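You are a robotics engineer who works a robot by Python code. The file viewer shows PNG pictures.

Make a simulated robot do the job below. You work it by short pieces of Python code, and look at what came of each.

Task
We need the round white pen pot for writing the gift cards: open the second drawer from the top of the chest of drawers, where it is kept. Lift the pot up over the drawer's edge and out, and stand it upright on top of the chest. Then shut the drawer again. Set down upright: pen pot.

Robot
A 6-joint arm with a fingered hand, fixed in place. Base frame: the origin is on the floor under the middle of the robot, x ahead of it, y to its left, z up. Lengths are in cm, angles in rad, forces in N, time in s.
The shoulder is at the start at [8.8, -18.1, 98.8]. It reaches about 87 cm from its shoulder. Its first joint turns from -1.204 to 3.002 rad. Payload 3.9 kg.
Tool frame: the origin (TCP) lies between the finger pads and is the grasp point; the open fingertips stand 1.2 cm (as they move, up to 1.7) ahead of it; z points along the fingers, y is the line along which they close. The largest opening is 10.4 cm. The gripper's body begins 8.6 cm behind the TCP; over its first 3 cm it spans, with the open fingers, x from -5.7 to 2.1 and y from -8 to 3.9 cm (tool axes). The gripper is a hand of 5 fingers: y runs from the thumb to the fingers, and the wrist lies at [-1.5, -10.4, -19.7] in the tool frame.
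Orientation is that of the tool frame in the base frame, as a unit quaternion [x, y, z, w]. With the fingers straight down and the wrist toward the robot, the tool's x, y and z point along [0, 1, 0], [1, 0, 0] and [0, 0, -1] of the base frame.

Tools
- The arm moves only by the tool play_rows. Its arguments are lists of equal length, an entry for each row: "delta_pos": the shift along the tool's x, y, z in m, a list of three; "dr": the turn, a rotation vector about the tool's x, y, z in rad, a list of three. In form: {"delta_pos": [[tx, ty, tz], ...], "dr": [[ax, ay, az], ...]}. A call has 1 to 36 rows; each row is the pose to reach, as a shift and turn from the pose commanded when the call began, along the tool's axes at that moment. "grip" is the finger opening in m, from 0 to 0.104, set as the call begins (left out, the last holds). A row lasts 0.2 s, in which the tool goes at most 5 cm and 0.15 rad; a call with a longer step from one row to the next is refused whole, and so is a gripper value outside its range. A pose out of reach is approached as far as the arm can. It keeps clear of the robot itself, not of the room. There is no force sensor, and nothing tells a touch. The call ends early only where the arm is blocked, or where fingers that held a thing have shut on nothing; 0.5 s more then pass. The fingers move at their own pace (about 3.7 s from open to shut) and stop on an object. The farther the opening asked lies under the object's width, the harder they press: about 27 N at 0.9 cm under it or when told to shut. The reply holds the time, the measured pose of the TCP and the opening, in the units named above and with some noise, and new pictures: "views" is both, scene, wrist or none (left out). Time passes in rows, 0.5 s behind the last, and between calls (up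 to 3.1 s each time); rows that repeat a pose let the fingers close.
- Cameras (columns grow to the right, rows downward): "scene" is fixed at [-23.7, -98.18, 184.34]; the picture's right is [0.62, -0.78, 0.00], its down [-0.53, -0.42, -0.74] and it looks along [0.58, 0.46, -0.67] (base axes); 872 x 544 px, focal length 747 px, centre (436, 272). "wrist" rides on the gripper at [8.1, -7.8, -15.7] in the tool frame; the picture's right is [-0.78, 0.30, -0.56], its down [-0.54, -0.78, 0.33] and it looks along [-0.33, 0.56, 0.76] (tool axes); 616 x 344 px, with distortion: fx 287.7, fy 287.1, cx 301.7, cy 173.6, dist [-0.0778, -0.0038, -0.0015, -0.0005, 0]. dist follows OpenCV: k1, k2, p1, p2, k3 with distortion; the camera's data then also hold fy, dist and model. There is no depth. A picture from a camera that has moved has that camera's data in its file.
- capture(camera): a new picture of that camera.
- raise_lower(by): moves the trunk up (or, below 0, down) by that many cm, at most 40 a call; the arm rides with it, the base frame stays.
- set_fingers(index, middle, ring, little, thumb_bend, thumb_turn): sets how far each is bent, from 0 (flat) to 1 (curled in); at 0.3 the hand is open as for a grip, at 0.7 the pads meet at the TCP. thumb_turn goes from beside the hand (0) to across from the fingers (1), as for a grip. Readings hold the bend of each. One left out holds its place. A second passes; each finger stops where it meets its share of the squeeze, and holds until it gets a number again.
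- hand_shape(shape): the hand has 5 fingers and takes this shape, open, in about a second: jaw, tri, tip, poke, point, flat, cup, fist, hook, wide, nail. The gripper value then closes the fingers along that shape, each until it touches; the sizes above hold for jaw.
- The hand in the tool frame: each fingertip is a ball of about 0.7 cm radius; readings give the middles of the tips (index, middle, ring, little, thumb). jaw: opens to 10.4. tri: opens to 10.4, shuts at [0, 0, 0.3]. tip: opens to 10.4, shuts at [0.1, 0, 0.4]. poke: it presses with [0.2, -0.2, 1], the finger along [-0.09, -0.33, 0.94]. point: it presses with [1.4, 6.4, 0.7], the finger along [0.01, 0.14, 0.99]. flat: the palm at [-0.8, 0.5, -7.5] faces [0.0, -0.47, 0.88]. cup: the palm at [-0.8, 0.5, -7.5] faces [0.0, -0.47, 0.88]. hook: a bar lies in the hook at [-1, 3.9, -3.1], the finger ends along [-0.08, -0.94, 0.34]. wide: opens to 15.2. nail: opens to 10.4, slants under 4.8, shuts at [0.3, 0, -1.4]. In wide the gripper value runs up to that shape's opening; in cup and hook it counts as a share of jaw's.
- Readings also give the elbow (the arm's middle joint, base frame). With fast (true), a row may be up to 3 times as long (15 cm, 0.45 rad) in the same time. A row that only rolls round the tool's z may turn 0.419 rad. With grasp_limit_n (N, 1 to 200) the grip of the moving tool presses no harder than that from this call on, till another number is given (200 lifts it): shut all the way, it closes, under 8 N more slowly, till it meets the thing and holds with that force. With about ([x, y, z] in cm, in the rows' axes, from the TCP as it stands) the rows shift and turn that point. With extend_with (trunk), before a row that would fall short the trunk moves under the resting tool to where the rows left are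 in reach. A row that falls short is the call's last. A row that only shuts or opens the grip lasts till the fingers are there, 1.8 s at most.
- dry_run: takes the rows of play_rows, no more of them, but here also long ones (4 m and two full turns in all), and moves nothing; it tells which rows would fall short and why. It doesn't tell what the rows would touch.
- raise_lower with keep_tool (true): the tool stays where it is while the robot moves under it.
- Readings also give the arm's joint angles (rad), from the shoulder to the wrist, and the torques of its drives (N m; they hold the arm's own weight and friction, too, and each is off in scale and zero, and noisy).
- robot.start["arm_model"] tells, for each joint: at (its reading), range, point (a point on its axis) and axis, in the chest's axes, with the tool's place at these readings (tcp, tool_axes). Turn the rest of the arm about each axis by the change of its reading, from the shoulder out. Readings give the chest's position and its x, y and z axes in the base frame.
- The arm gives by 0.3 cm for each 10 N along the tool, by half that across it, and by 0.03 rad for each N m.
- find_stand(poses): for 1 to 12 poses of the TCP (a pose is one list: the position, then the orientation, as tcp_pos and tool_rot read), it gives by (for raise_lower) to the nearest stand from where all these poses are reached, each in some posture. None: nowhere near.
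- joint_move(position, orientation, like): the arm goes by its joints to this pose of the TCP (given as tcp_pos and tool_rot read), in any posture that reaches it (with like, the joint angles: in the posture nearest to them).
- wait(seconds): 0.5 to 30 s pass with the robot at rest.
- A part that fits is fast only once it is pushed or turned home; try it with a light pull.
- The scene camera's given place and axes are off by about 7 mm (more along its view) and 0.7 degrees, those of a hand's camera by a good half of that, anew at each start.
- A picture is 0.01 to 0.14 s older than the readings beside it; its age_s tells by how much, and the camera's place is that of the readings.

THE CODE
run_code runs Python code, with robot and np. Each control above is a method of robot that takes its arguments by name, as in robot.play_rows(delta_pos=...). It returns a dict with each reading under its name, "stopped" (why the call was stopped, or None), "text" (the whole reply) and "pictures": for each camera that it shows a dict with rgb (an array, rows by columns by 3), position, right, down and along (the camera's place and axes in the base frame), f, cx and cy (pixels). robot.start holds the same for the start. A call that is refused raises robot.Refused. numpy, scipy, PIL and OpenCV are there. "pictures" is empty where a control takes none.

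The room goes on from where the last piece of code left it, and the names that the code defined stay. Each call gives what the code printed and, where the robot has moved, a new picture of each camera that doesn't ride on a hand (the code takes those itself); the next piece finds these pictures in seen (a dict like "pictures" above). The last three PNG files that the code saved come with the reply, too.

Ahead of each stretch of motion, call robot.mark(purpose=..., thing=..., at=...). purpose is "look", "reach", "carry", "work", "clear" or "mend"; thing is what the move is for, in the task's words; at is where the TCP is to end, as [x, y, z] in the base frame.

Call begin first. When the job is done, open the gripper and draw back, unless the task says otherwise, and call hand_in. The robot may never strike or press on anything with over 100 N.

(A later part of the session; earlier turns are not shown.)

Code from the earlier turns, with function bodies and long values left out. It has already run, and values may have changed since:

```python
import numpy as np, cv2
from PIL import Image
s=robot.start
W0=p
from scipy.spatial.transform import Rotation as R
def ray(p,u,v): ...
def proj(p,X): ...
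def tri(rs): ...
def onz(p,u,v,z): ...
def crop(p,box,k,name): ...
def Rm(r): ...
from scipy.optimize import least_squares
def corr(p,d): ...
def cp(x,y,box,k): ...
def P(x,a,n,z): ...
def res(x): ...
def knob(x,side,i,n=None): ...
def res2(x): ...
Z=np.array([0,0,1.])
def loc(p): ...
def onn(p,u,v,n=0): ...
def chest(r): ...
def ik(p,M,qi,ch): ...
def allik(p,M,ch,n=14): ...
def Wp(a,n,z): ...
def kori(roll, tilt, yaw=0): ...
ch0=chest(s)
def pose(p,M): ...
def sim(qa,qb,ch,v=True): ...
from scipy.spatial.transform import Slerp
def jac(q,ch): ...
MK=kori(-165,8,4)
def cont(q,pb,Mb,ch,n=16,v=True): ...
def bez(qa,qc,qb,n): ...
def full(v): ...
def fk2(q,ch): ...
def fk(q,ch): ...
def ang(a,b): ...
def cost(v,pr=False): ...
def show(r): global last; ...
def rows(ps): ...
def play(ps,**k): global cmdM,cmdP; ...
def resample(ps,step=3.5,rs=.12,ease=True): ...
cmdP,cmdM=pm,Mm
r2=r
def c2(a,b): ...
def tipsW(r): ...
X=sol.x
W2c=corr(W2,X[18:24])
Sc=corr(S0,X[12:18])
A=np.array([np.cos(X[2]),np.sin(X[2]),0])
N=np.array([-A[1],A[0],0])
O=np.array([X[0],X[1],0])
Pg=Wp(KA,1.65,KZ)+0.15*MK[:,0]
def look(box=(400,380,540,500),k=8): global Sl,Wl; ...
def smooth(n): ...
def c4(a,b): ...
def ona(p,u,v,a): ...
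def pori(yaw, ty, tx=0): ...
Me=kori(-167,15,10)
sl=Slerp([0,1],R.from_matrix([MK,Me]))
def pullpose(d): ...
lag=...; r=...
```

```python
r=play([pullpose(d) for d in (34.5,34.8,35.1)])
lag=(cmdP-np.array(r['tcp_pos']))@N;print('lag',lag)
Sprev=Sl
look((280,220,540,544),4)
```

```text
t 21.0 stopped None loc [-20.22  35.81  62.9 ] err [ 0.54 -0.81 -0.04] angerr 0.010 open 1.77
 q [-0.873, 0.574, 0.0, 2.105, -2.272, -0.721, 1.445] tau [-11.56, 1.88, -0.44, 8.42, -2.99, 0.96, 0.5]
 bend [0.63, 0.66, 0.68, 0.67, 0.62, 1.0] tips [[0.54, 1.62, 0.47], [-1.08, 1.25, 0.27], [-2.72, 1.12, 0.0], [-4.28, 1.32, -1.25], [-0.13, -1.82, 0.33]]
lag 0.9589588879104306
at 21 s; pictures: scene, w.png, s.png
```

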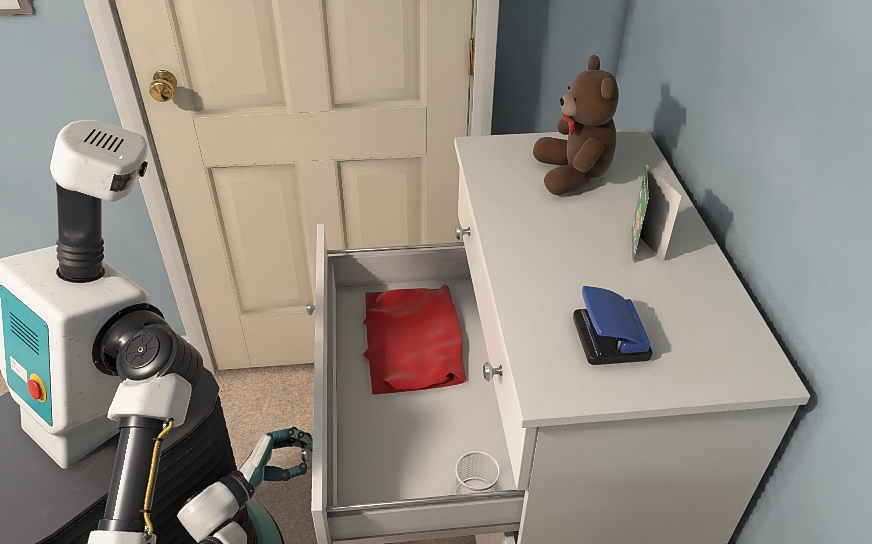

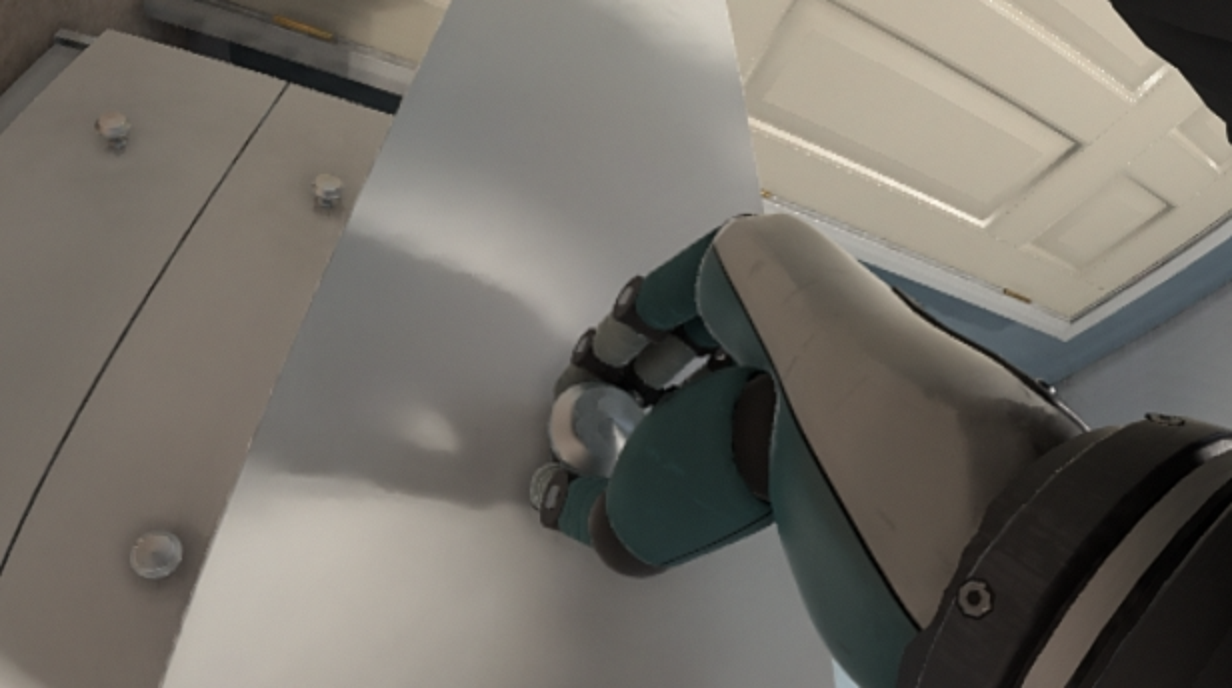

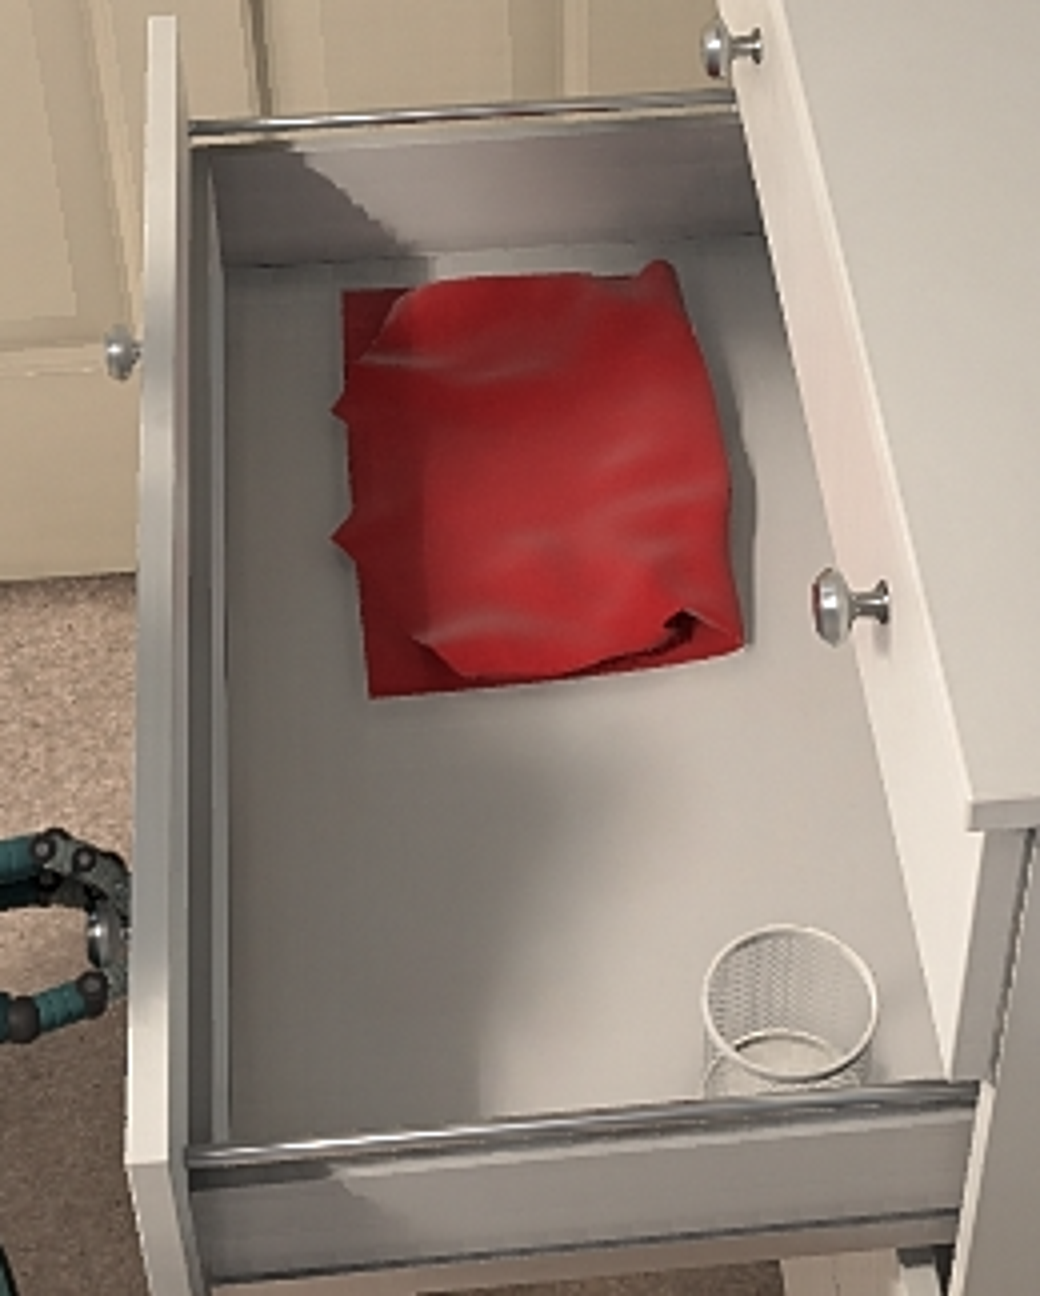

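```python
ps=[(Pg+N*34.1,cmdM)]*1
Mr=kori(-168,19,12);sl2=Slerp([0,1],R.from_matrix([cmdM,Mr]))
ps=[(Pg+N*d+Z*z,sl2(t).as_matrix()) for d,z,t in [(34.3,0,0),(34.2,0,0),(34.3,0,0),(34.5,0,.05),(35,0,.2),(35.8,.1,.45),(36.8,.5,.75),(37.5,1.2,1)]]
dr=robot.dry_run(**rows(ps))['text'];print(dr)
if dr.startswith('every'):
    robot.mark(purpose='clear',thing='knob of the second drawer',at=ps[-1][0].tolist())
    r=play(ps,grip=0.07)
look((230,380,530,544),4)
```

```text
every row is in reach
fingertips at the last pose, as now bent (base frame): [[26.0, -23.4, 63.9], [26.0, -24.2, 65.3], [25.9, -24.7, 66.9], [25.3, -24.5, 68.8], [24.0, -26.3, 63.8]]
t 23.0 stopped None loc [-19.96  39.22  64.29] err [0.02 0.08 0.15] angerr 0.008 open 6.97
 q [-0.993, 0.62, 0.0, 2.215, -2.236, -0.668, 1.412] tau [-6.29, 0.75, -0.33, 4.79, 0.15, -1.0, 0.13]
 bend [0.43, 0.43, 0.43, 0.43, 0.44, 0.99] tips [[0.57, 4.14, 0.32], [-1.04, 4.17, 0.31], [-2.67, 4.17, 0.04], [-4.18, 4.38, -1.25], [-0.02, -4.27, 0.28]]
at 23 s; pictures: scene, w.png, s.png
```

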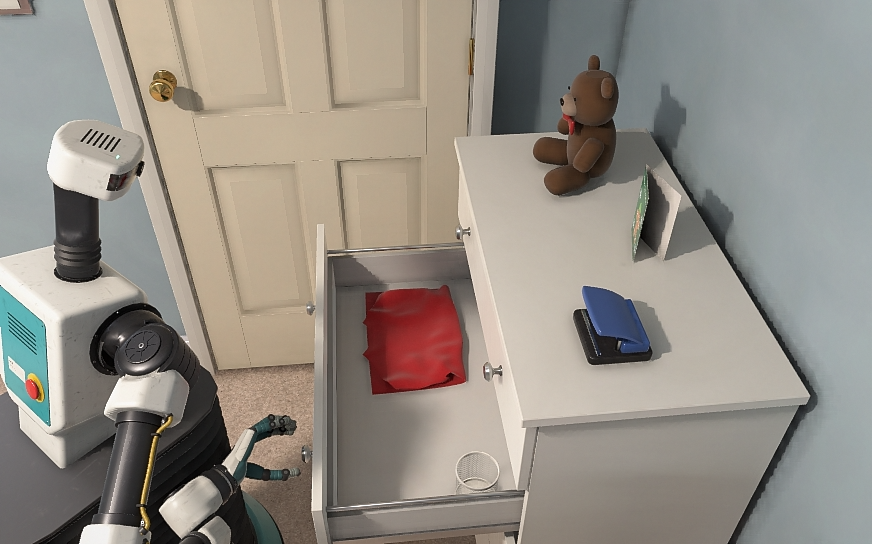

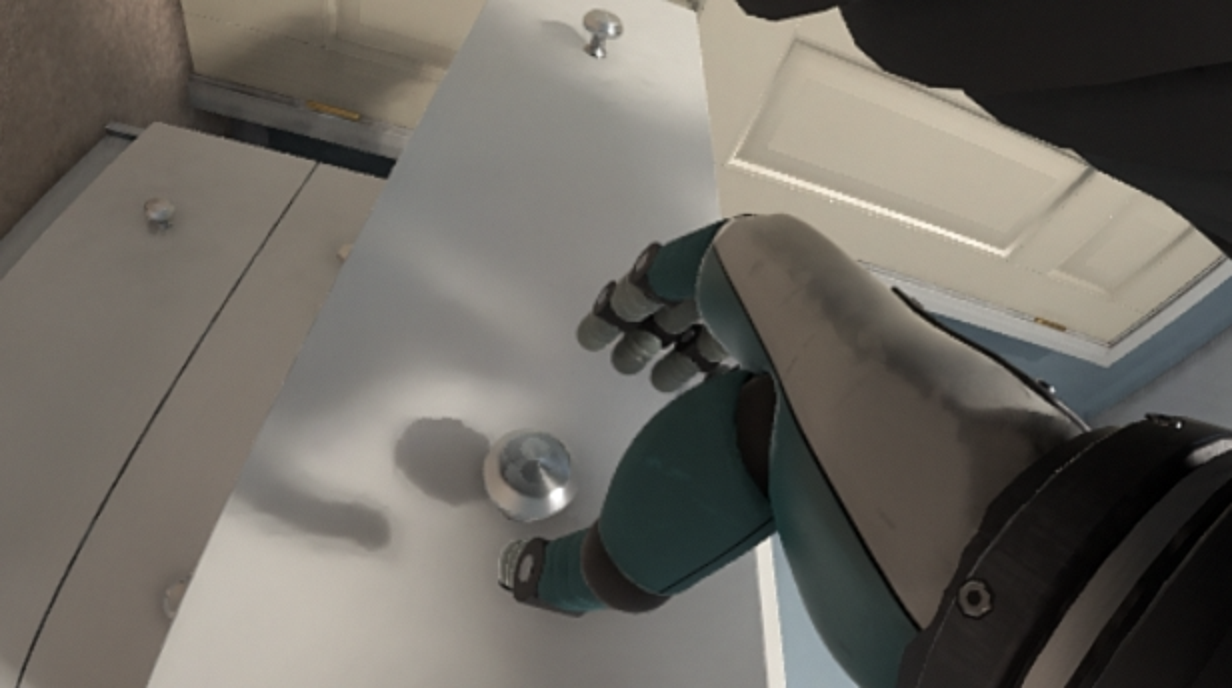

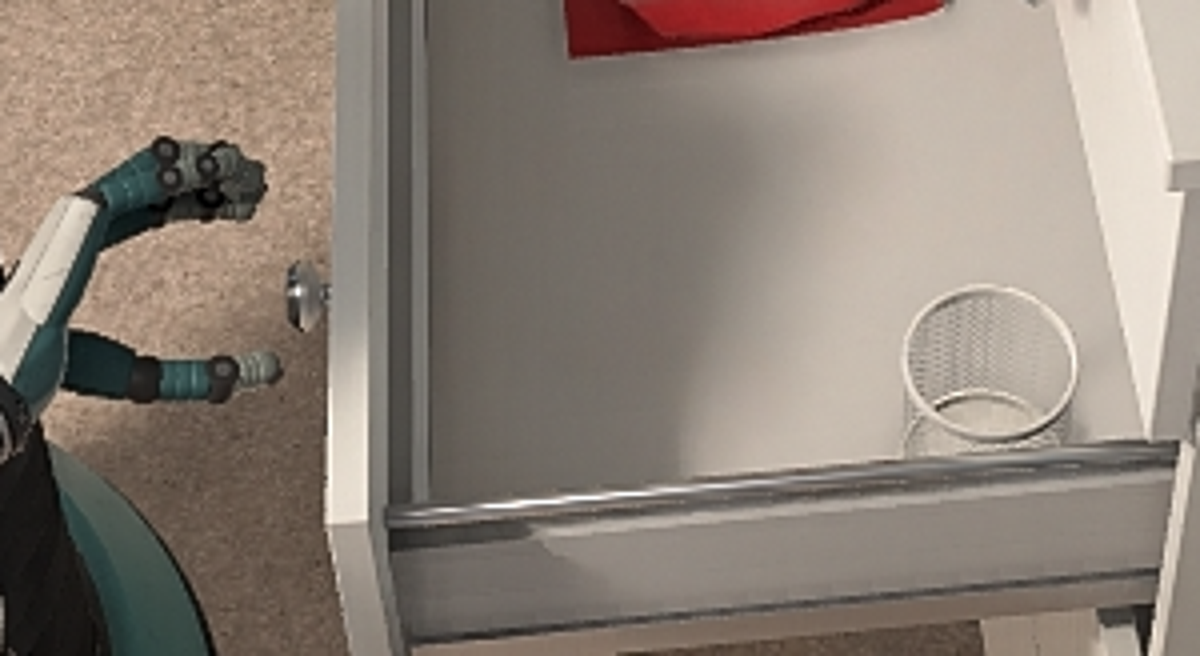

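```python
S4=Sl;W4=Wl;r4=last
robot.mark(purpose='reach',thing='pen pot',at=Wp(-28.3,4.7,63.5).tolist())
r=robot.raise_lower(by=21)
cmdP=cmdP+21*Z;show(r);print(r['text'])
look((230,380,530,544),4)
```

```text
t 26.4 stopped None loc [-20.18  39.17  85.15] err [-0.11 -0.11  0.01] angerr 0.003 open 6.97
 q [-1.002, 0.55, 0.0, 2.147, -2.176, -0.459, 1.367] tau [-5.69, 3.12, -0.62, 5.8, 0.44, -0.99, 0.05]
 bend [0.43, 0.43, 0.43, 0.43, 0.44, 0.99] tips [[0.57, 4.14, 0.32], [-1.04, 4.17, 0.31], [-2.67, 4.17, 0.04], [-4.18, 4.38, -1.25], [-0.02, -4.27, 0.28]]
time: 26.4
tcp_pos: [24.72, -24.76, 85.15]
tool_rot: [0.314, 0.752, -0.106, 0.57]
opening: 6.97
shape: jaw
bend: [0.43, 0.43, 0.43, 0.43, 0.44, 0.99]
fingertips: [[0.57, 4.14, 0.32], [-1.04, 4.17, 0.31], [-2.67, 4.17, 0.04], [-4.18, 4.38, -1.25], [-0.02, -4.27, 0.28]]
joint angles: [-1.002, 0.55, 0.0, 2.147, -2.176, -0.459, 1.367]
joint torques: [-5.69, 3.12, -0.62, 5.8, 0.44, -0.99, 0.05]
elbow: [-20.58, -35.48, 105.03]
trunk travel left (down, up): [-32.4, 13.3]
chest position: [-1.9, -0.3, 122.0]
chest axes: [[0.9989, 0.0001, -0.0465], [0.0, 1.0, 0.0029], [0.0465, -0.0029, 0.9989]]
at 26 s; pictures: scene, w.png, s.png
```

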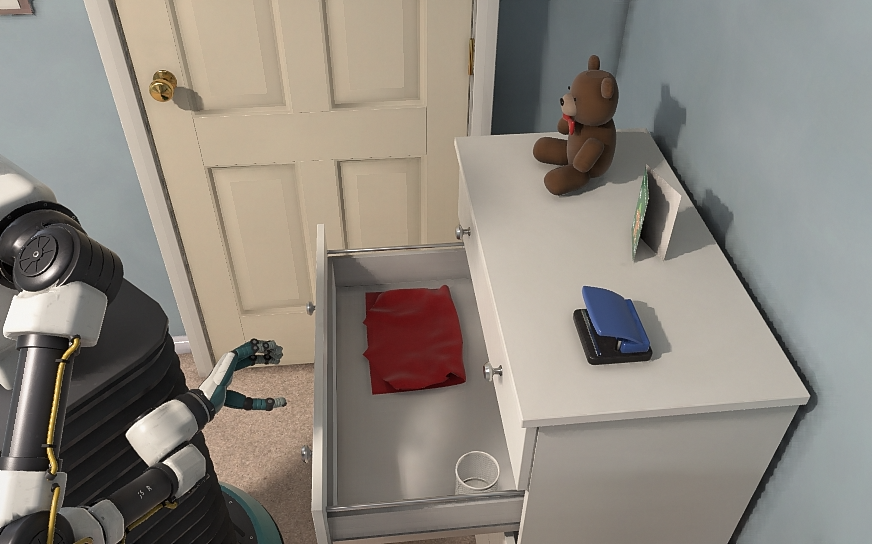

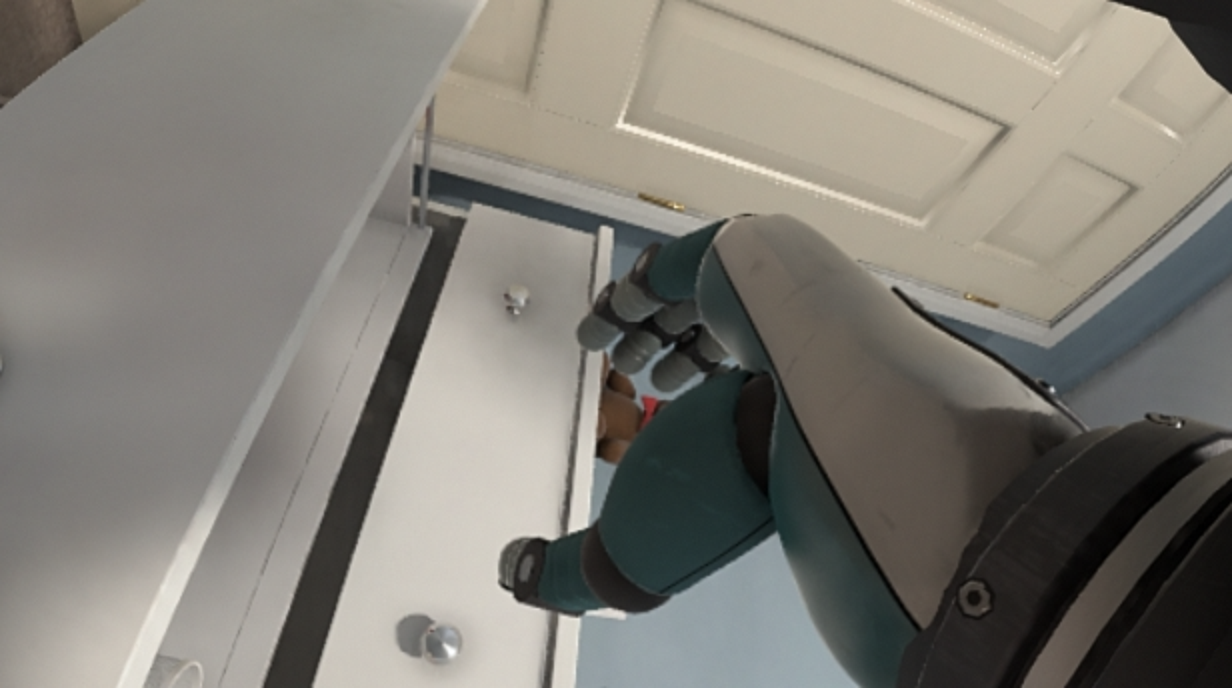

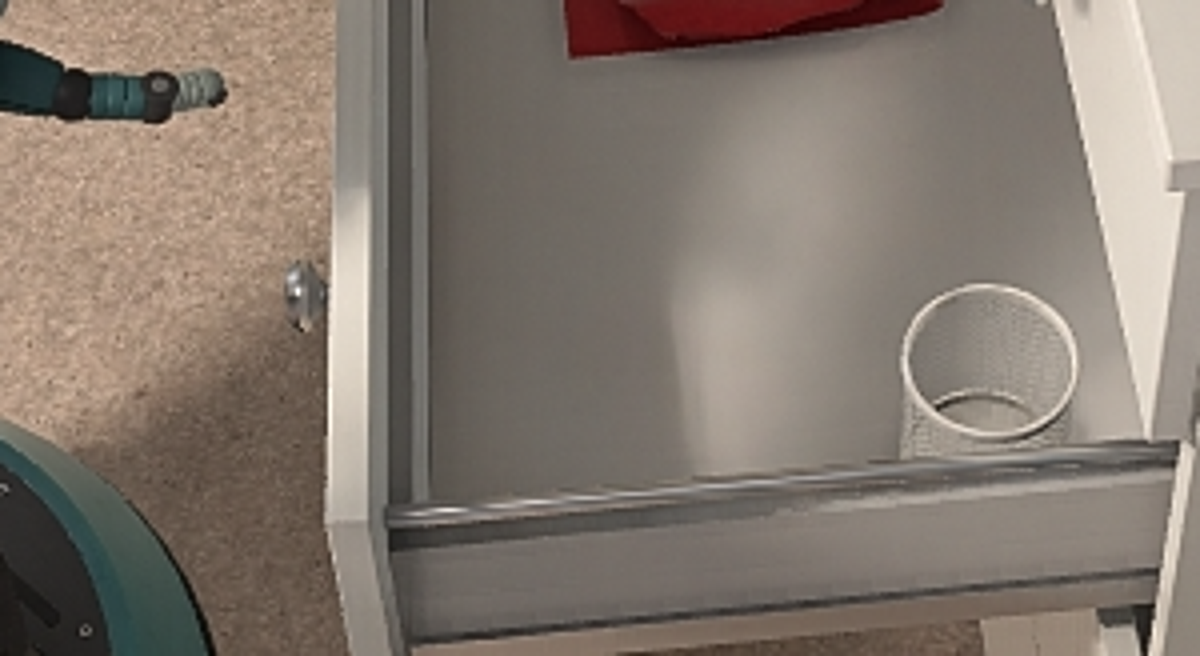

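```python
W5=Wl;S5=Sl;r5=last;ch1=chest(r5);q5=np.array(r5['joint angles'])
def ontool(p,r,uv,x):
    o,d=ray(p,*uv);M=Rm(r);o=M.T@(o-r['tcp_pos']);d=M.T@d
    return o+d*(x-o[0])/d[0]
for nm,uv,x in [('lPIP',(273,325),-5.1),('lDIP',(350,310),-5.),('lMCP',(110,360),-5.3),('palmback',(80,340),-5),('rPIP',(263,252),-3.5),('rDIP',(373,262),-3.4),('tIP',(383,678),0),('tMP',(237,688),0),('tbase',(75,650),0),('ttip',(468,650),0)]:
    print('6.1',nm,ontool(Sc,r2,cp(*uv,(380,380),8),x))
for nm,uv,x in [('lPIP',(824,338),-5.1),('lDIP',(857,383),-5.),('rPIP',(828,272),-3.5),('tIP',(260,628),-.8),('iDIP',(665,335),-.2)]:
    print('10.4',nm,ontool(Sc,s,cp(*uv,(280,190),8),x))
Wc=corr(W0,X[18:24])
for nm,uv,x in [('iPIP',(503,68),1.4),('iDIP',(425,108),1.3),('tIP',(198,868),.8)]:
    print('10.4 w',nm,ontool(Wc,s,cp(*uv,(220,120),5),x))
for nm,uv,x in [('iPIP',(641,267),1.4),('iDIP',(597,307),1.3),('tIP',(530,550),.8)]:
    print('6.1 w',nm,ontool(W2c,r2,c2(*uv),x))
crop(S5,(445,440,515,510),14,'s.png');crop(W5,(50,300,130,344),12,'w.png')
```

```text
6.1 lPIP [-5.1   2.61 -4.33]
6.1 lDIP [-5.    2.92 -2.41]
6.1 lMCP [-5.3   1.88 -8.36]
6.1 palmback [-5.    2.55 -8.96]
6.1 rPIP [-3.5   5.17 -4.  ]
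6.1 rDIP [-3.4   4.8  -1.31]
6.1 tIP [ 0.   -4.36 -1.69]
6.1 tMP [ 0.   -4.35 -5.24]
6.1 tbase [ 0.   -3.15 -9.  ]
6.1 ttip [ 0.   -3.82  0.48]
10.4 lPIP [-5.1   3.86 -4.76]
10.4 lDIP [-5.    4.71 -3.23]
10.4 rPIP [-3.5   5.73 -4.23]
10.4 tIP [-0.8  -5.22 -2.21]
10.4 iDIP [-0.2   5.03 -1.66]
10.4 w iPIP [ 1.4   4.91 -3.11]
10.4 w iDIP [ 1.3   5.55 -0.85]
10.4 w tIP [ 0.8  -5.41 -1.55]
6.1 w iPIP [ 1.4   4.85 -3.03]
6.1 w iDIP [ 1.3   4.46 -0.52]
6.1 w tIP [ 0.8  -4.32 -1.38]
at 26 s; pictures: s.png, w.png
```

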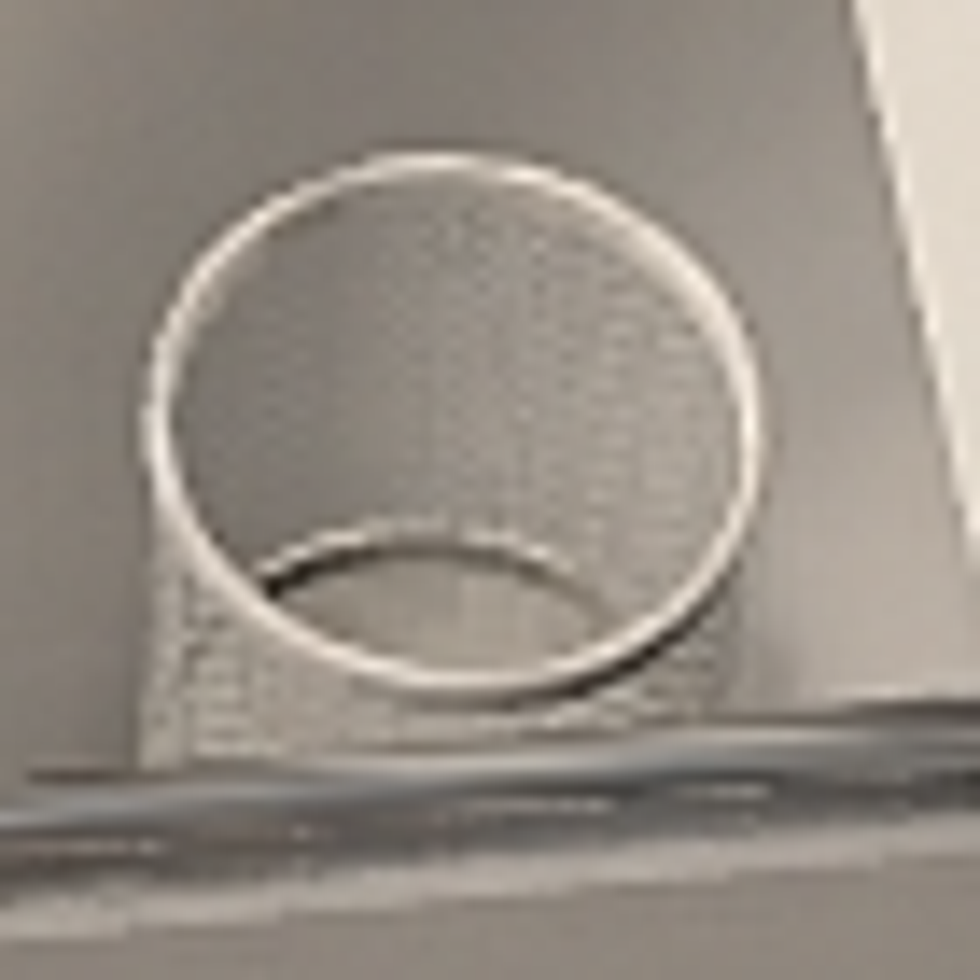

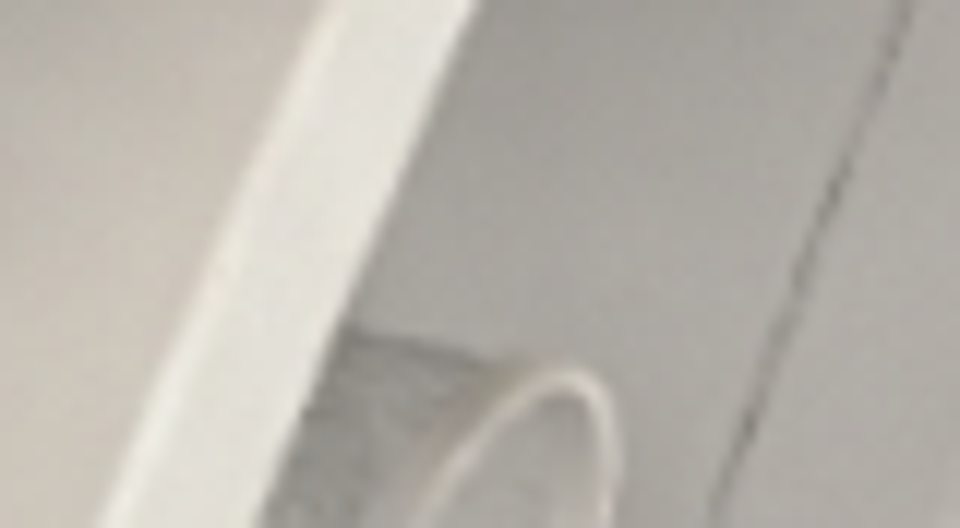

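```python
rimS=[cp(a,b,(445,440),14) for a,b in [(440,161),(300,198),(195,290),(155,420),(195,545),(300,638),(460,686),(600,662),(715,565),(752,440),(715,305),(600,203)]]
rimobs=[(Sc,uv,1.) for uv in rimS]+[(corr(W5,X[18:24]),cp(a,b,(50,300),12),1.) for a,b in [(425,505),(490,425),(560,378),(600,410),(614,480)]]
def fitrim(obsl,x0):
    th=np.linspace(0,2*np.pi,1440)
    def f(x):
        C=Wp(x[0],x[1],x[2])+x[3]*(np.outer(np.cos(th),A)+np.outer(np.sin(th),N));o=[]
        for p,uv,w in obsl:
            oo,d=ray(p,*uv);ds=np.linalg.norm(np.cross(C-oo,d),axis=1).min()
            sgn=np.sign(np.linalg.norm(onz(p,*uv,x[2])-Wp(*x[:3]))-x[3]);o.append(w*ds*sgn)
        return o
    so=least_squares(f,x0,diff_step=1e-3);return so.x,so.fun
pot,e=fitrim(rimobs,[-28.3,4.7,65.3,4]);print(pot,e)
def caps(pts,rs):
    o=[]
    for i in range(len(pts)-1):
        for t in np.linspace(0,1,4):o.append(np.r_[np.array(pts[i])*(1-t)+np.array(pts[i+1])*t,rs[i]*(1-t)+rs[i+1]*t])
    return o
parts=dict(index=caps([(.6,5.5,.3),(.6,5.25,-1.3),(.7,4.9,-3.6),(1,2.3,-7.5)],[.75,.8,.85,1.4]),
middle=caps([(-1.1,5.55,.4),(-1.1,5.9,-1.3),(-1.1,5.9,-3.9),(-1,2.5,-7.5)],[.75,.8,.85,1.4]),
ring=caps([(-2.8,5.6,0),(-2.8,5.7,-1.6),(-2.8,5.6,-4.2),(-2.9,2.3,-7.8)],[.75,.8,.85,1.4]),
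little=caps([(-4.3,5.5,-1.8),(-4.4,4.5,-3.1),(-4.5,3.7,-4.7),(-4.6,2.2,-8.2)],[.75,.8,.85,1.5]),
thumb=caps([(0,-5.6,.25),(0,-5.2,-1.8),(0,-4.5,-5.2),(0,-3.2,-9)],[.8,.9,1.05,1.8]),
palm=caps([(-4.3,2.3,-8.8),(-3.8,-3.5,-11.5)],[1.6,2])+caps([(.7,2.3,-8.8),(.2,-3.5,-11.5)],[1.6,2]),
wrist=caps([(-1.5,-6.5,-14.5),(-1.5,-10.4,-19.7)],[4,5.5]),cam=[np.array([8.1,-7.8,-15.7,2.8])])
HS=np.array(sum(parts.values(),[]));LM=np.stack([A,N,Z])
def boxd(Q,lo,hi):
    d=np.maximum(np.array(lo)-Q,Q-np.array(hi));return np.linalg.norm(np.maximum(d,0),axis=1)+np.minimum(d.max(1),0)
env=dict(topdr=([-38.5,-43,73.6],[38.5,0,93]),top=([-40,-44,92.8],[40,.85,94.6]),knob=([-21.7,0,81.3],[-18.4,3.2,84.6]),side=([-35.8,-5,53],[-34.3,32,68]),front=([-38.5,32,52.6],[38.5,34,73.6]),punch=([-31,-23,94],[-17,-11,103]))
def clear(p,M,S=HS):
    Q=(S[:,:3]@M.T+p-O)@LM.T
    return {k:round(float((boxd(Q,*b)-S[:,3]).min()),1) for k,b in env.items()}
def potclear(p,M):
    o={}
    for k in ('index','middle','ring','little','thumb'):
        S=np.array(parts[k]);Q=(S[:,:3]@M.T+p-O)@LM.T
        dr_=np.linalg.norm(Q[:,:2]-pot[:2],axis=1)-pot[3]-.15;dz=Q[:,2]-pot[2]-.15
        o[k[0]]=(round(float((np.hypot(np.maximum(dr_,0),np.maximum(dz,0))-S[:,3]).min()),1),round(float(Q[0,2]-pot[2]),1))
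    return o
for yaw,ty,tx in [(-25,25,0),(-25,35,0),(-30,35,0),(-30,45,0),(-35,30,0),(-35,40,0),(-40,35,0),(-40,45,0),(-45,30,8),(-35,30,5)]:
    M=pori(yaw,ty,tx);p=Wp(pot[0],pot[1],pot[2]-2.0)+.3*pori(yaw,0)[:,0]
    q,e=ik(p,M,[0,.8,0,1.2,-.3,-.6,.6],ch1)
    print(yaw,ty,tx,clear(p,M),potclear(p,M));print('      ',q,round(e,2),round(fk2(q,ch1)[3],2))
```

```text
[-28.88   4.79  66.     3.96] [ 0.05 -0.02 -0.04 -0.01  0.   -0.03  0.03  0.05 -0.01 -0.06 -0.02 -0.01  0.05 -0.    0.01  0.01  0.08]
-25 25 0 {'topdr': 1.9, 'top': 12.6, 'knob': 7.5, 'side': -0.4, 'front': 8.2, 'punch': 23.5} {'i': (0.5, -2.5), 'm': (0.8, -1.9), 'r': (1.0, -0.8), 'l': (1.6, 1.4), 't': (0.3, -2.2)}
       [ 0.07  0.62  0.    1.15  0.78 -0.5  -0.84] 0.0 -0.57
-25 35 0 {'topdr': 3.0, 'top': 15.8, 'knob': 7.5, 'side': -0.4, 'front': 6.7, 'punch': 24.6} {'i': (0.6, -2.6), 'm': (0.8, -1.7), 'r': (1.0, -0.4), 'l': (1.8, 1.9), 't': (0.3, -2.2)}
       [ 0.02  0.54  0.    1.15  0.42 -0.34 -0.65] 0.0 -0.45
-30 35 0 {'topdr': 2.8, 'top': 16.1, 'knob': 7.4, 'side': -0.2, 'front': 6.7, 'punch': 24.4} {'i': (0.6, -2.6), 'm': (0.8, -1.7), 'r': (1.0, -0.4), 'l': (1.8, 1.9), 't': (0.3, -2.2)}
       [ 0.03  0.51  0.    1.12  0.19 -0.34 -0.41] 0.0 -0.43
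-30 45 0 {'topdr': 3.7, 'top': 18.7, 'knob': 7.8, 'side': -0.2, 'front': 5.7, 'punch': 25.6} {'i': (0.6, -2.6), 'm': (0.7, -1.5), 'r': (0.9, -0.0), 'l': (1.9, 2.3), 't': (0.4, -2.2)}
       [ 0.03  0.48  0.    0.94 -0.74 -0.14  0.38] 0.0 -0.1
-35 30 0 {'topdr': 2.1, 'top': 14.9, 'knob': 7.4, 'side': 0.1, 'front': 7.5, 'punch': 23.8} {'i': (0.5, -2.6), 'm': (0.8, -1.8), 'r': (1.0, -0.6), 'l': (1.7, 1.7), 't': (0.3, -2.2)}
       [ 0.06  0.52  0.    1.13  0.24 -0.42 -0.34] 0.0 -0.52
-35 40 0 {'topdr': 3.0, 'top': 17.8, 'knob': 7.4, 'side': 0.1, 'front': 6.3, 'punch': 24.8} {'i': (0.6, -2.6), 'm': (0.7, -1.6), 'r': (1.0, -0.2), 'l': (1.9, 2.1), 't': (0.4, -2.2)}
       [ 0.05  0.46  0.    1.03 -0.32 -0.29  0.04] 0.0 -0.31
-40 35 0 {'topdr': 2.4, 'top': 16.5, 'knob': 7.3, 'side': 0.4, 'front': 7.2, 'punch': 24.1} {'i': (0.6, -2.6), 'm': (0.8, -1.7), 'r': (1.0, -0.4), 'l': (1.8, 1.9), 't': (0.3, -2.2)}
       [ 0.07  0.46  0.    1.06 -0.16 -0.39 -0.  ] 0.0 -0.45
-40 45 0 {'topdr': 3.3, 'top': 18.5, 'knob': 7.5, 'side': 0.4, 'front': 6.2, 'punch': 25.2} {'i': (0.6, -2.6), 'm': (0.7, -1.5), 'r': (0.9, -0.0), 'l': (1.9, 2.3), 't': (0.4, -2.2)}
       [ 0.07  0.43  0.    0.93 -0.79 -0.32  0.48] 0.0 -0.33
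-45 30 8 {'topdr': 2.3, 'top': 17.0, 'knob': 7.8, 'side': 0.6, 'front': 7.1, 'punch': 23.9} {'i': (0.4, -1.9), 'm': (0.7, -1.1), 'r': (0.9, 0.1), 'l': (1.9, 2.4), 't': (0.4, -2.9)}
       [ 0.03  0.49  0.    1.06 -0.11 -0.26  0.09] 0.0 -0.3
-35 30 5 {'topdr': 2.4, 'top': 15.8, 'knob': 7.6, 'side': 0.0, 'front': 7.0, 'punch': 23.9} {'i': (0.4, -2.1), 'm': (0.7, -1.4), 'r': (0.9, -0.2), 'l': (1.8, 2.1), 't': (0.4, -2.6)}
       [ 0.02  0.54  0.    1.13  0.35 -0.32 -0.42] 0.0 -0.42
at 26 s; pictures: none, as the robot has not moved
```

```python
def check(ps,q,ch,S=HS,every=1):
    for i,(p,M) in enumerate(ps):
        q,e=ik(p,M,q,ch);f=fk2(q,ch)
        Ar=np.array(caps([f[2][3],f[2][5]],[6.5,5]));Q=(Ar[:,:3]-O)@LM.T
        ac=min((boxd(Q,*b)-Ar[:,3]).min() for b in env.values())
        c=clear(p,M,S);k=min(c,key=c.get)
        if i%every==0 or i==len(ps)-1:print(loc(p),q,'e%.1f det%.2f arm%.0f'%(e,f[3],ac),k,c[k])
    return q
def bz(Pts,t):
    Pts=[np.array(p,float) for p in Pts]
    while len(Pts)>1:Pts=[a*(1-t)+b*t for a,b in zip(Pts,Pts[1:])]
    return Pts[0]
def curve(Pts,Ma,Mb,t0=0,t1=1):
    sl=Slerp([0,1],R.from_matrix([Ma,Mb]))
    return [(bz(Pts,t),sl(np.clip((t-t0)/(t1-t0),0,1)).as_matrix()) for t in np.linspace(0,1,80)]
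MP=pori(-47,28,0);Pp=Wp(pot[0],pot[1],pot[2]-2.0)+.3*pori(-47,0)[:,0]
print(clear(Pp,MP),potclear(Pp,MP))
Ppp=Pp+6*Z+4*N+0.5*A
path=resample(curve([cmdP,Wp(-20,26,83),Ppp+5*Z+6*N+2*A,Ppp],cmdM,MP,0,.92),3.5,.11)
check(path,q5,ch1);print(robot.dry_run(**rows(path))['text'])
```

```text
{'topdr': 1.5, 'top': 14.7, 'knob': 7.5, 'side': 0.9, 'front': 8.6, 'punch': 23.3} {'i': (0.5, -2.5), 'm': (0.8, -1.8), 'r': (1.0, -0.7), 'l': (1.7, 1.6), 't': (0.3, -2.2)}
[-20.06  37.59  84.85] [-0.96  0.56  0.    2.13 -2.06 -0.44  1.31] e0.0 det-0.33 arm22 front 9.6
[-20.28  34.49  84.12] [-0.9   0.55  0.    2.1  -1.83 -0.41  1.17] e0.0 det-0.28 arm20 front 8.4
[-20.69  31.49  83.2 ] [-0.83  0.53  0.    2.07 -1.58 -0.39  1.  ] e0.0 det-0.23 arm18 front 7.5
[-21.26  28.59  82.12] [-0.76  0.5   0.    2.04 -1.31 -0.38  0.78] e0.0 det-0.17 arm17 front 6.9
[-21.96  25.81  80.91] [-0.68  0.48  0.    2.02 -1.02 -0.41  0.56] e0.0 det-0.16 arm15 front 7.0
[-22.75  23.16  79.6 ] [-0.61  0.48  0.    1.99 -0.79 -0.47  0.41] e0.0 det-0.19 arm14 front 7.5
[-23.6   20.64  78.21] [-0.53  0.5   0.    1.95 -0.61 -0.53  0.33] e0.0 det-0.26 arm13 front 7.5
[-24.49  18.26  76.77] [-0.46  0.52  0.    1.9  -0.47 -0.6   0.29] e0.0 det-0.33 arm12 front 6.2
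[-25.37  16.03  75.31] [-0.39  0.54  0.    1.83 -0.34 -0.65  0.25] e0.0 det-0.42 arm12 front 5.5
[-26.22  13.97  73.87] [-0.31  0.55  0.    1.76 -0.23 -0.71  0.23] e0.0 det-0.51 arm12 front 5.3
[-27.    12.07  72.46] [-0.23  0.56  0.    1.68 -0.12 -0.76  0.2 ] e0.0 det-0.61 arm12 side 4.3
[-27.74  10.2   70.98] [-0.14  0.56  0.    1.57 -0.04 -0.79  0.17] e0.0 det-0.71 arm12 side 3.0
[-28.17   9.    70.  ] [-0.11  0.55  0.    1.5  -0.03 -0.74  0.15] e0.0 det-0.71 arm11 side 2.0
every row is in reach
fingertips at the last pose, as now bent (base frame): [[44.5, -51.6, 69.4], [44.4, -53.1, 70.2], [44.4, -54.4, 71.3], [44.6, -55.1, 73.1], [36.0, -51.8, 69.7]]
at 26 s; pictures: scene
```

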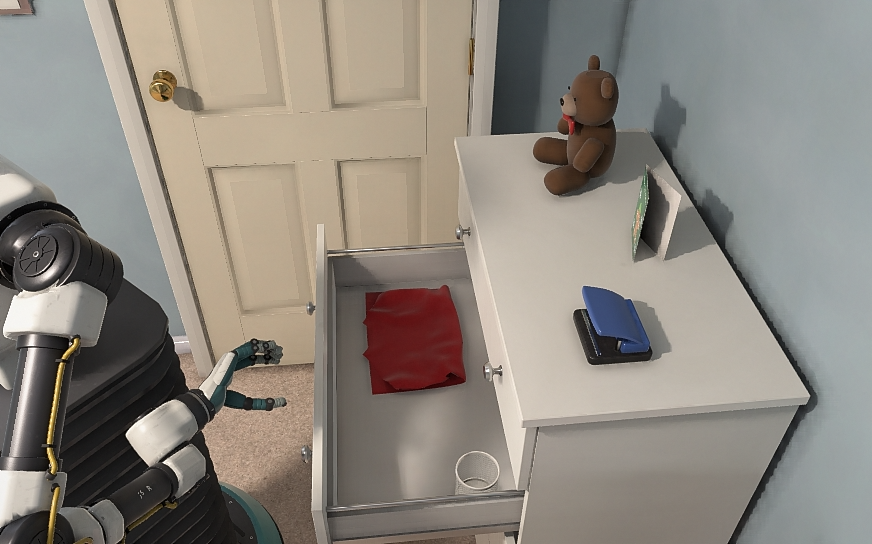

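```python
MP=pori(-46,30,0);xh=pori(-46,0)[:,0];Pp=Wp(pot[0],pot[1],pot[2]-2.0)+.3*xh
Ppp=Pp+6*Z+5.5*xh
path=resample(curve([cmdP,Wp(-19,27,84),Ppp+5*Z+4*N+2*A,Ppp],cmdM,MP,0,.85),3.5,.11)
q=check(path,q5,ch1,every=2)
check([(Ppp+(Pp-Ppp)*t,MP) for t in (.25,.5,.75,1)],q,ch1)
dr=robot.dry_run(**rows(path))['text'];print(dr)
if dr.startswith('every') and min(min(clear(*p).values()) for p in path)>2.5:
    robot.mark(purpose='reach',thing='pen pot',at=Pp.tolist())
    r=play(path,grip=0.104)
    look((400,380,560,520),7)
```

```text
[-19.93  37.74  84.97] [-0.96  0.55  0.    2.13 -2.06 -0.43  1.3 ] e0.0 det-0.33 arm22 front 9.8
[-19.92  31.91  83.66] [-0.81  0.46  0.    2.09 -1.52 -0.35  0.87] e0.0 det-0.19 arm19 front 8.0
[-20.42  26.14  81.55] [-0.63  0.33  0.    2.08 -0.82 -0.42  0.2 ] e0.0 det-0.14 arm16 front 7.3
[-21.28  20.7   78.89] [-0.45  0.37  0.    1.99 -0.51 -0.61  0.08] e0.0 det-0.32 arm14 front 8.1
[-22.35  15.87  75.96] [-0.28  0.42  0.    1.84 -0.31 -0.75  0.09] e0.0 det-0.53 arm13 front 6.2
[-23.5   11.93  73.04] [-0.11  0.45  0.    1.66 -0.16 -0.86  0.1 ] e0.0 det-0.75 arm12 knob 4.4
[-24.71   8.82  70.  ] [-0.02  0.46  0.    1.46 -0.12 -0.77  0.08] e0.0 det-0.80 arm10 topdr 2.2
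[-25.7    7.87  68.5 ] [-0.    0.46  0.    1.38 -0.11 -0.7   0.08] e0.0 det-0.77 arm9 topdr 1.6
[-26.69   6.91  67.  ] [ 0.02  0.47  0.    1.28 -0.1  -0.63  0.07] e0.0 det-0.72 arm8 topdr 1.9
[-27.68   5.96  65.5 ] [ 0.06  0.47  0.    1.18 -0.1  -0.56  0.06] e0.0 det-0.65 arm8 side 1.8
[-28.67   5.    64.  ] [ 0.1   0.47  0.    1.07 -0.09 -0.48  0.04] e0.0 det-0.55 arm7 side 0.9
every row is in reach
fingertips at the last pose, as now bent (base frame): [[47.1, -49.3, 69.3], [47.0, -50.8, 70.2], [47.0, -51.9, 71.3], [47.2, -52.6, 73.2], [38.6, -49.6, 69.7]]
at 26 s; pictures: scene
```

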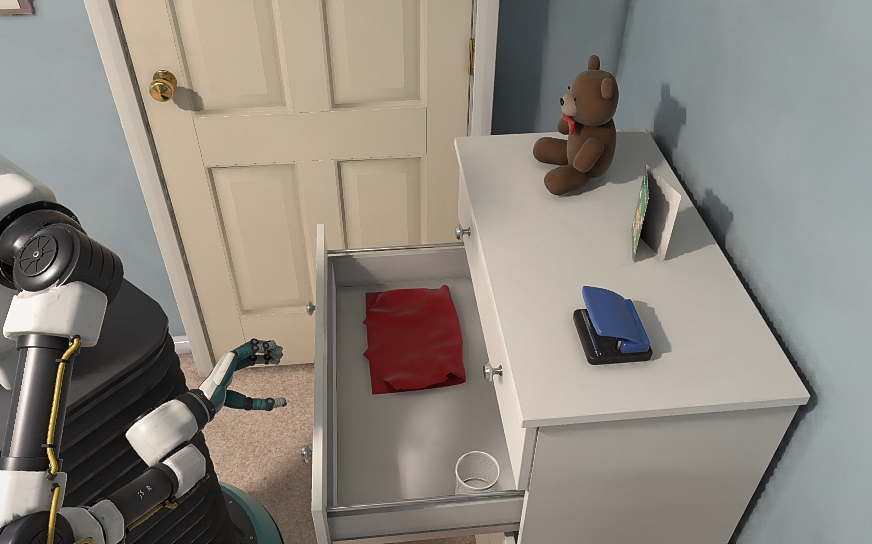

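```python
Ppp=Pp+5*Z+7*xh
def mindet(ps,q,ch):
    m=9
    for p,M in ps:
        q,e=ik(p,M,q,ch);m=min(m,-fk2(q,ch)[3]-e)
    return m
best=None
for a1 in(-19,-23,-26):
  for t1 in (.7,.85,1):
    pa=resample(curve([cmdP,Wp(a1,27,84),Ppp+5*Z+4*N+1*A,Ppp],cmdM,MP,0,t1),3.5,.11)
    m=mindet(pa,q5,ch1);c=min(min(clear(*p).values()) for p in pa);print(a1,t1,len(pa),round(m,2),c)
    if c>2.5 and (best is None or m>best[0]):best=(m,pa)
path=best[1];q=check(path,q5,ch1,every=2)
check([(Ppp+(Pp-Ppp)*t,MP) for t in (.25,.5,.75,1)],q,ch1)
dr=robot.dry_run(**rows(path))['text'];print(dr)
if dr.startswith('every'):
    robot.mark(purpose='reach',thing='pen pot',at=Pp.tolist())
    r=play(path,grip=0.104)
    look((400,380,560,520),7)
```

```text
-19 0.7 14 0.09 3.3
-19 0.85 13 0.12 3.3
-19 1 12 0.15 3.3
-23 0.7 14 0.13 3.3
-23 0.85 13 0.15 3.3
-23 1 12 0.17 3.3
-26 0.7 14 0.15 3.3
-26 0.85 13 0.17 3.3
-26 1 12 0.2 3.3
[-20.74  37.63  84.95] [-0.98  0.59  0.    2.13 -2.05 -0.47  1.32] e0.0 det-0.34 arm22 front 9.7
[-22.71  31.33  83.33] [-0.9   0.67  0.    2.07 -1.63 -0.49  1.14] e0.0 det-0.27 arm18 front 7.6
[-23.56  25.14  80.61] [-0.73  0.61  0.    1.98 -1.18 -0.44  0.84] e0.0 det-0.20 arm15 front 7.2
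[-23.68  19.29  77.12] [-0.5   0.5   0.    1.87 -0.65 -0.49  0.35] e0.0 det-0.26 arm12 front 5.6
[-23.48  14.16  73.25] [-0.26  0.44  0.    1.71 -0.35 -0.62  0.14] e0.0 det-0.51 arm10 front 3.3
[-23.52  10.5   69.75] [-0.06  0.41  0.    1.5  -0.2  -0.73  0.09] e0.0 det-0.76 arm9 topdr 4.0
[-23.63   9.86  69.  ] [-0.02  0.41  0.    1.45 -0.17 -0.76  0.09] e0.0 det-0.81 arm9 topdr 3.3
[-24.89   8.65  67.75] [ 0.    0.43  0.    1.37 -0.15 -0.69  0.09] e0.0 det-0.77 arm9 topdr 2.7
[-26.15   7.43  66.5 ] [ 0.03  0.45  0.    1.28 -0.13 -0.63  0.08] e0.0 det-0.72 arm8 topdr 2.6
[-27.41   6.22  65.25] [ 0.06  0.46  0.    1.18 -0.11 -0.56  0.07] e0.0 det-0.65 arm7 side 2.1
[-28.67   5.    64.  ] [ 0.1   0.47  0.    1.07 -0.09 -0.48  0.04] e0.0 det-0.55 arm7 side 0.9
every row is in reach
fingertips at the last pose, as now bent (base frame): [[47.1, -47.8, 68.3], [47.1, -49.3, 69.2], [47.0, -50.4, 70.3], [47.2, -51.1, 72.2], [38.6, -48.1, 68.7]]
t 29.4 stopped None loc [-23.73   9.94  69.17] err [-0.12 -0.01  0.17] angerr 0.005 open 10.21
 q [-0.033, 0.414, 0.0, 1.475, -0.175, -0.771, 0.101] tau [6.44, 7.45, -0.39, 6.02, -1.09, 0.73, 0.09]
 bend [0.31, 0.3, 0.3, 0.34, 0.3, 0.97] tips [[0.58, 5.75, 0.24], [-1.15, 5.9, 0.44], [-2.77, 5.97, -0.04], [-4.17, 5.36, -1.7], [0.06, -5.96, 0.21]]
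at 29 s; pictures: scene, w.png, s.png
```

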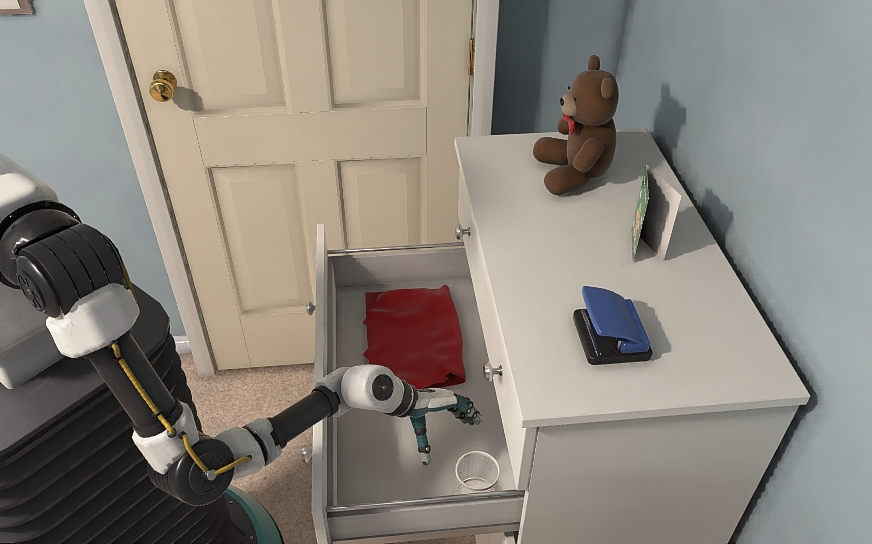

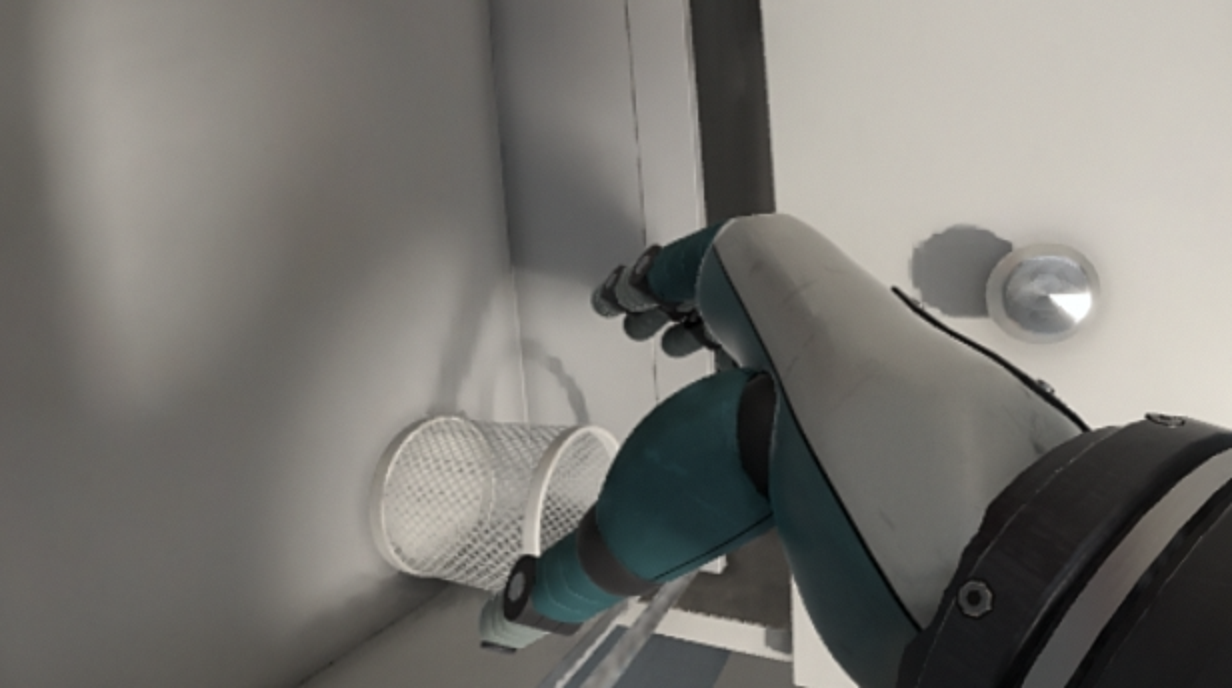

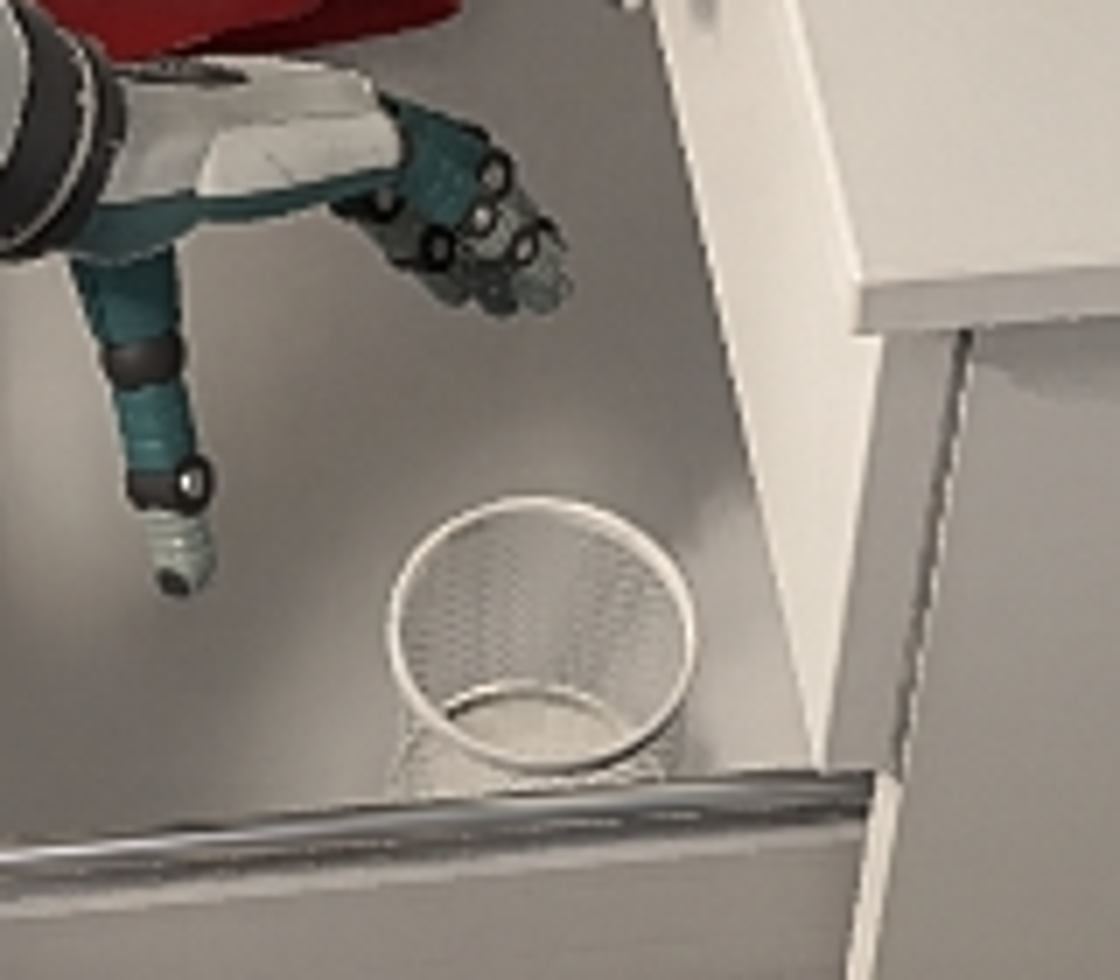

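```python
W6=Wl;S6=Sl;r6=last;W6c=corr(W6,X[18:24])
from PIL import ImageDraw
def circ(c,rad,n=36):
    th=np.linspace(0,2*np.pi,n,endpoint=False);return c+rad*(np.outer(np.cos(th),A)+np.outer(np.sin(th),N))
def overlay(p,pc,box,k,name,pts):
    im=Image.fromarray(p['rgb']).crop(box);im=im.resize((im.width*k,im.height*k),Image.BICUBIC);d=ImageDraw.Draw(im)
    for u,v in (proj(pc,pts)+.5-box[:2])*k: d.ellipse((u-2,v-2,u+2,v+2),fill=(255,0,0))
    im.save(name)
pts=np.r_[circ(Wp(*pot[:3]),pot[3]),circ(Wp(pot[0],pot[1],56),pot[3]+.15),tipsW(r6)]
overlay(W6,W6c,(170,130,360,344),5,'w.png',pts);overlay(S6,Sc,(400,380,560,520),7,'s.png',pts)
print((proj(W6c,knob(X,-1,1))+.5)*2)
```

```text
[[1035.81  298.33]]
at 29 s; pictures: w.png, s.png
```

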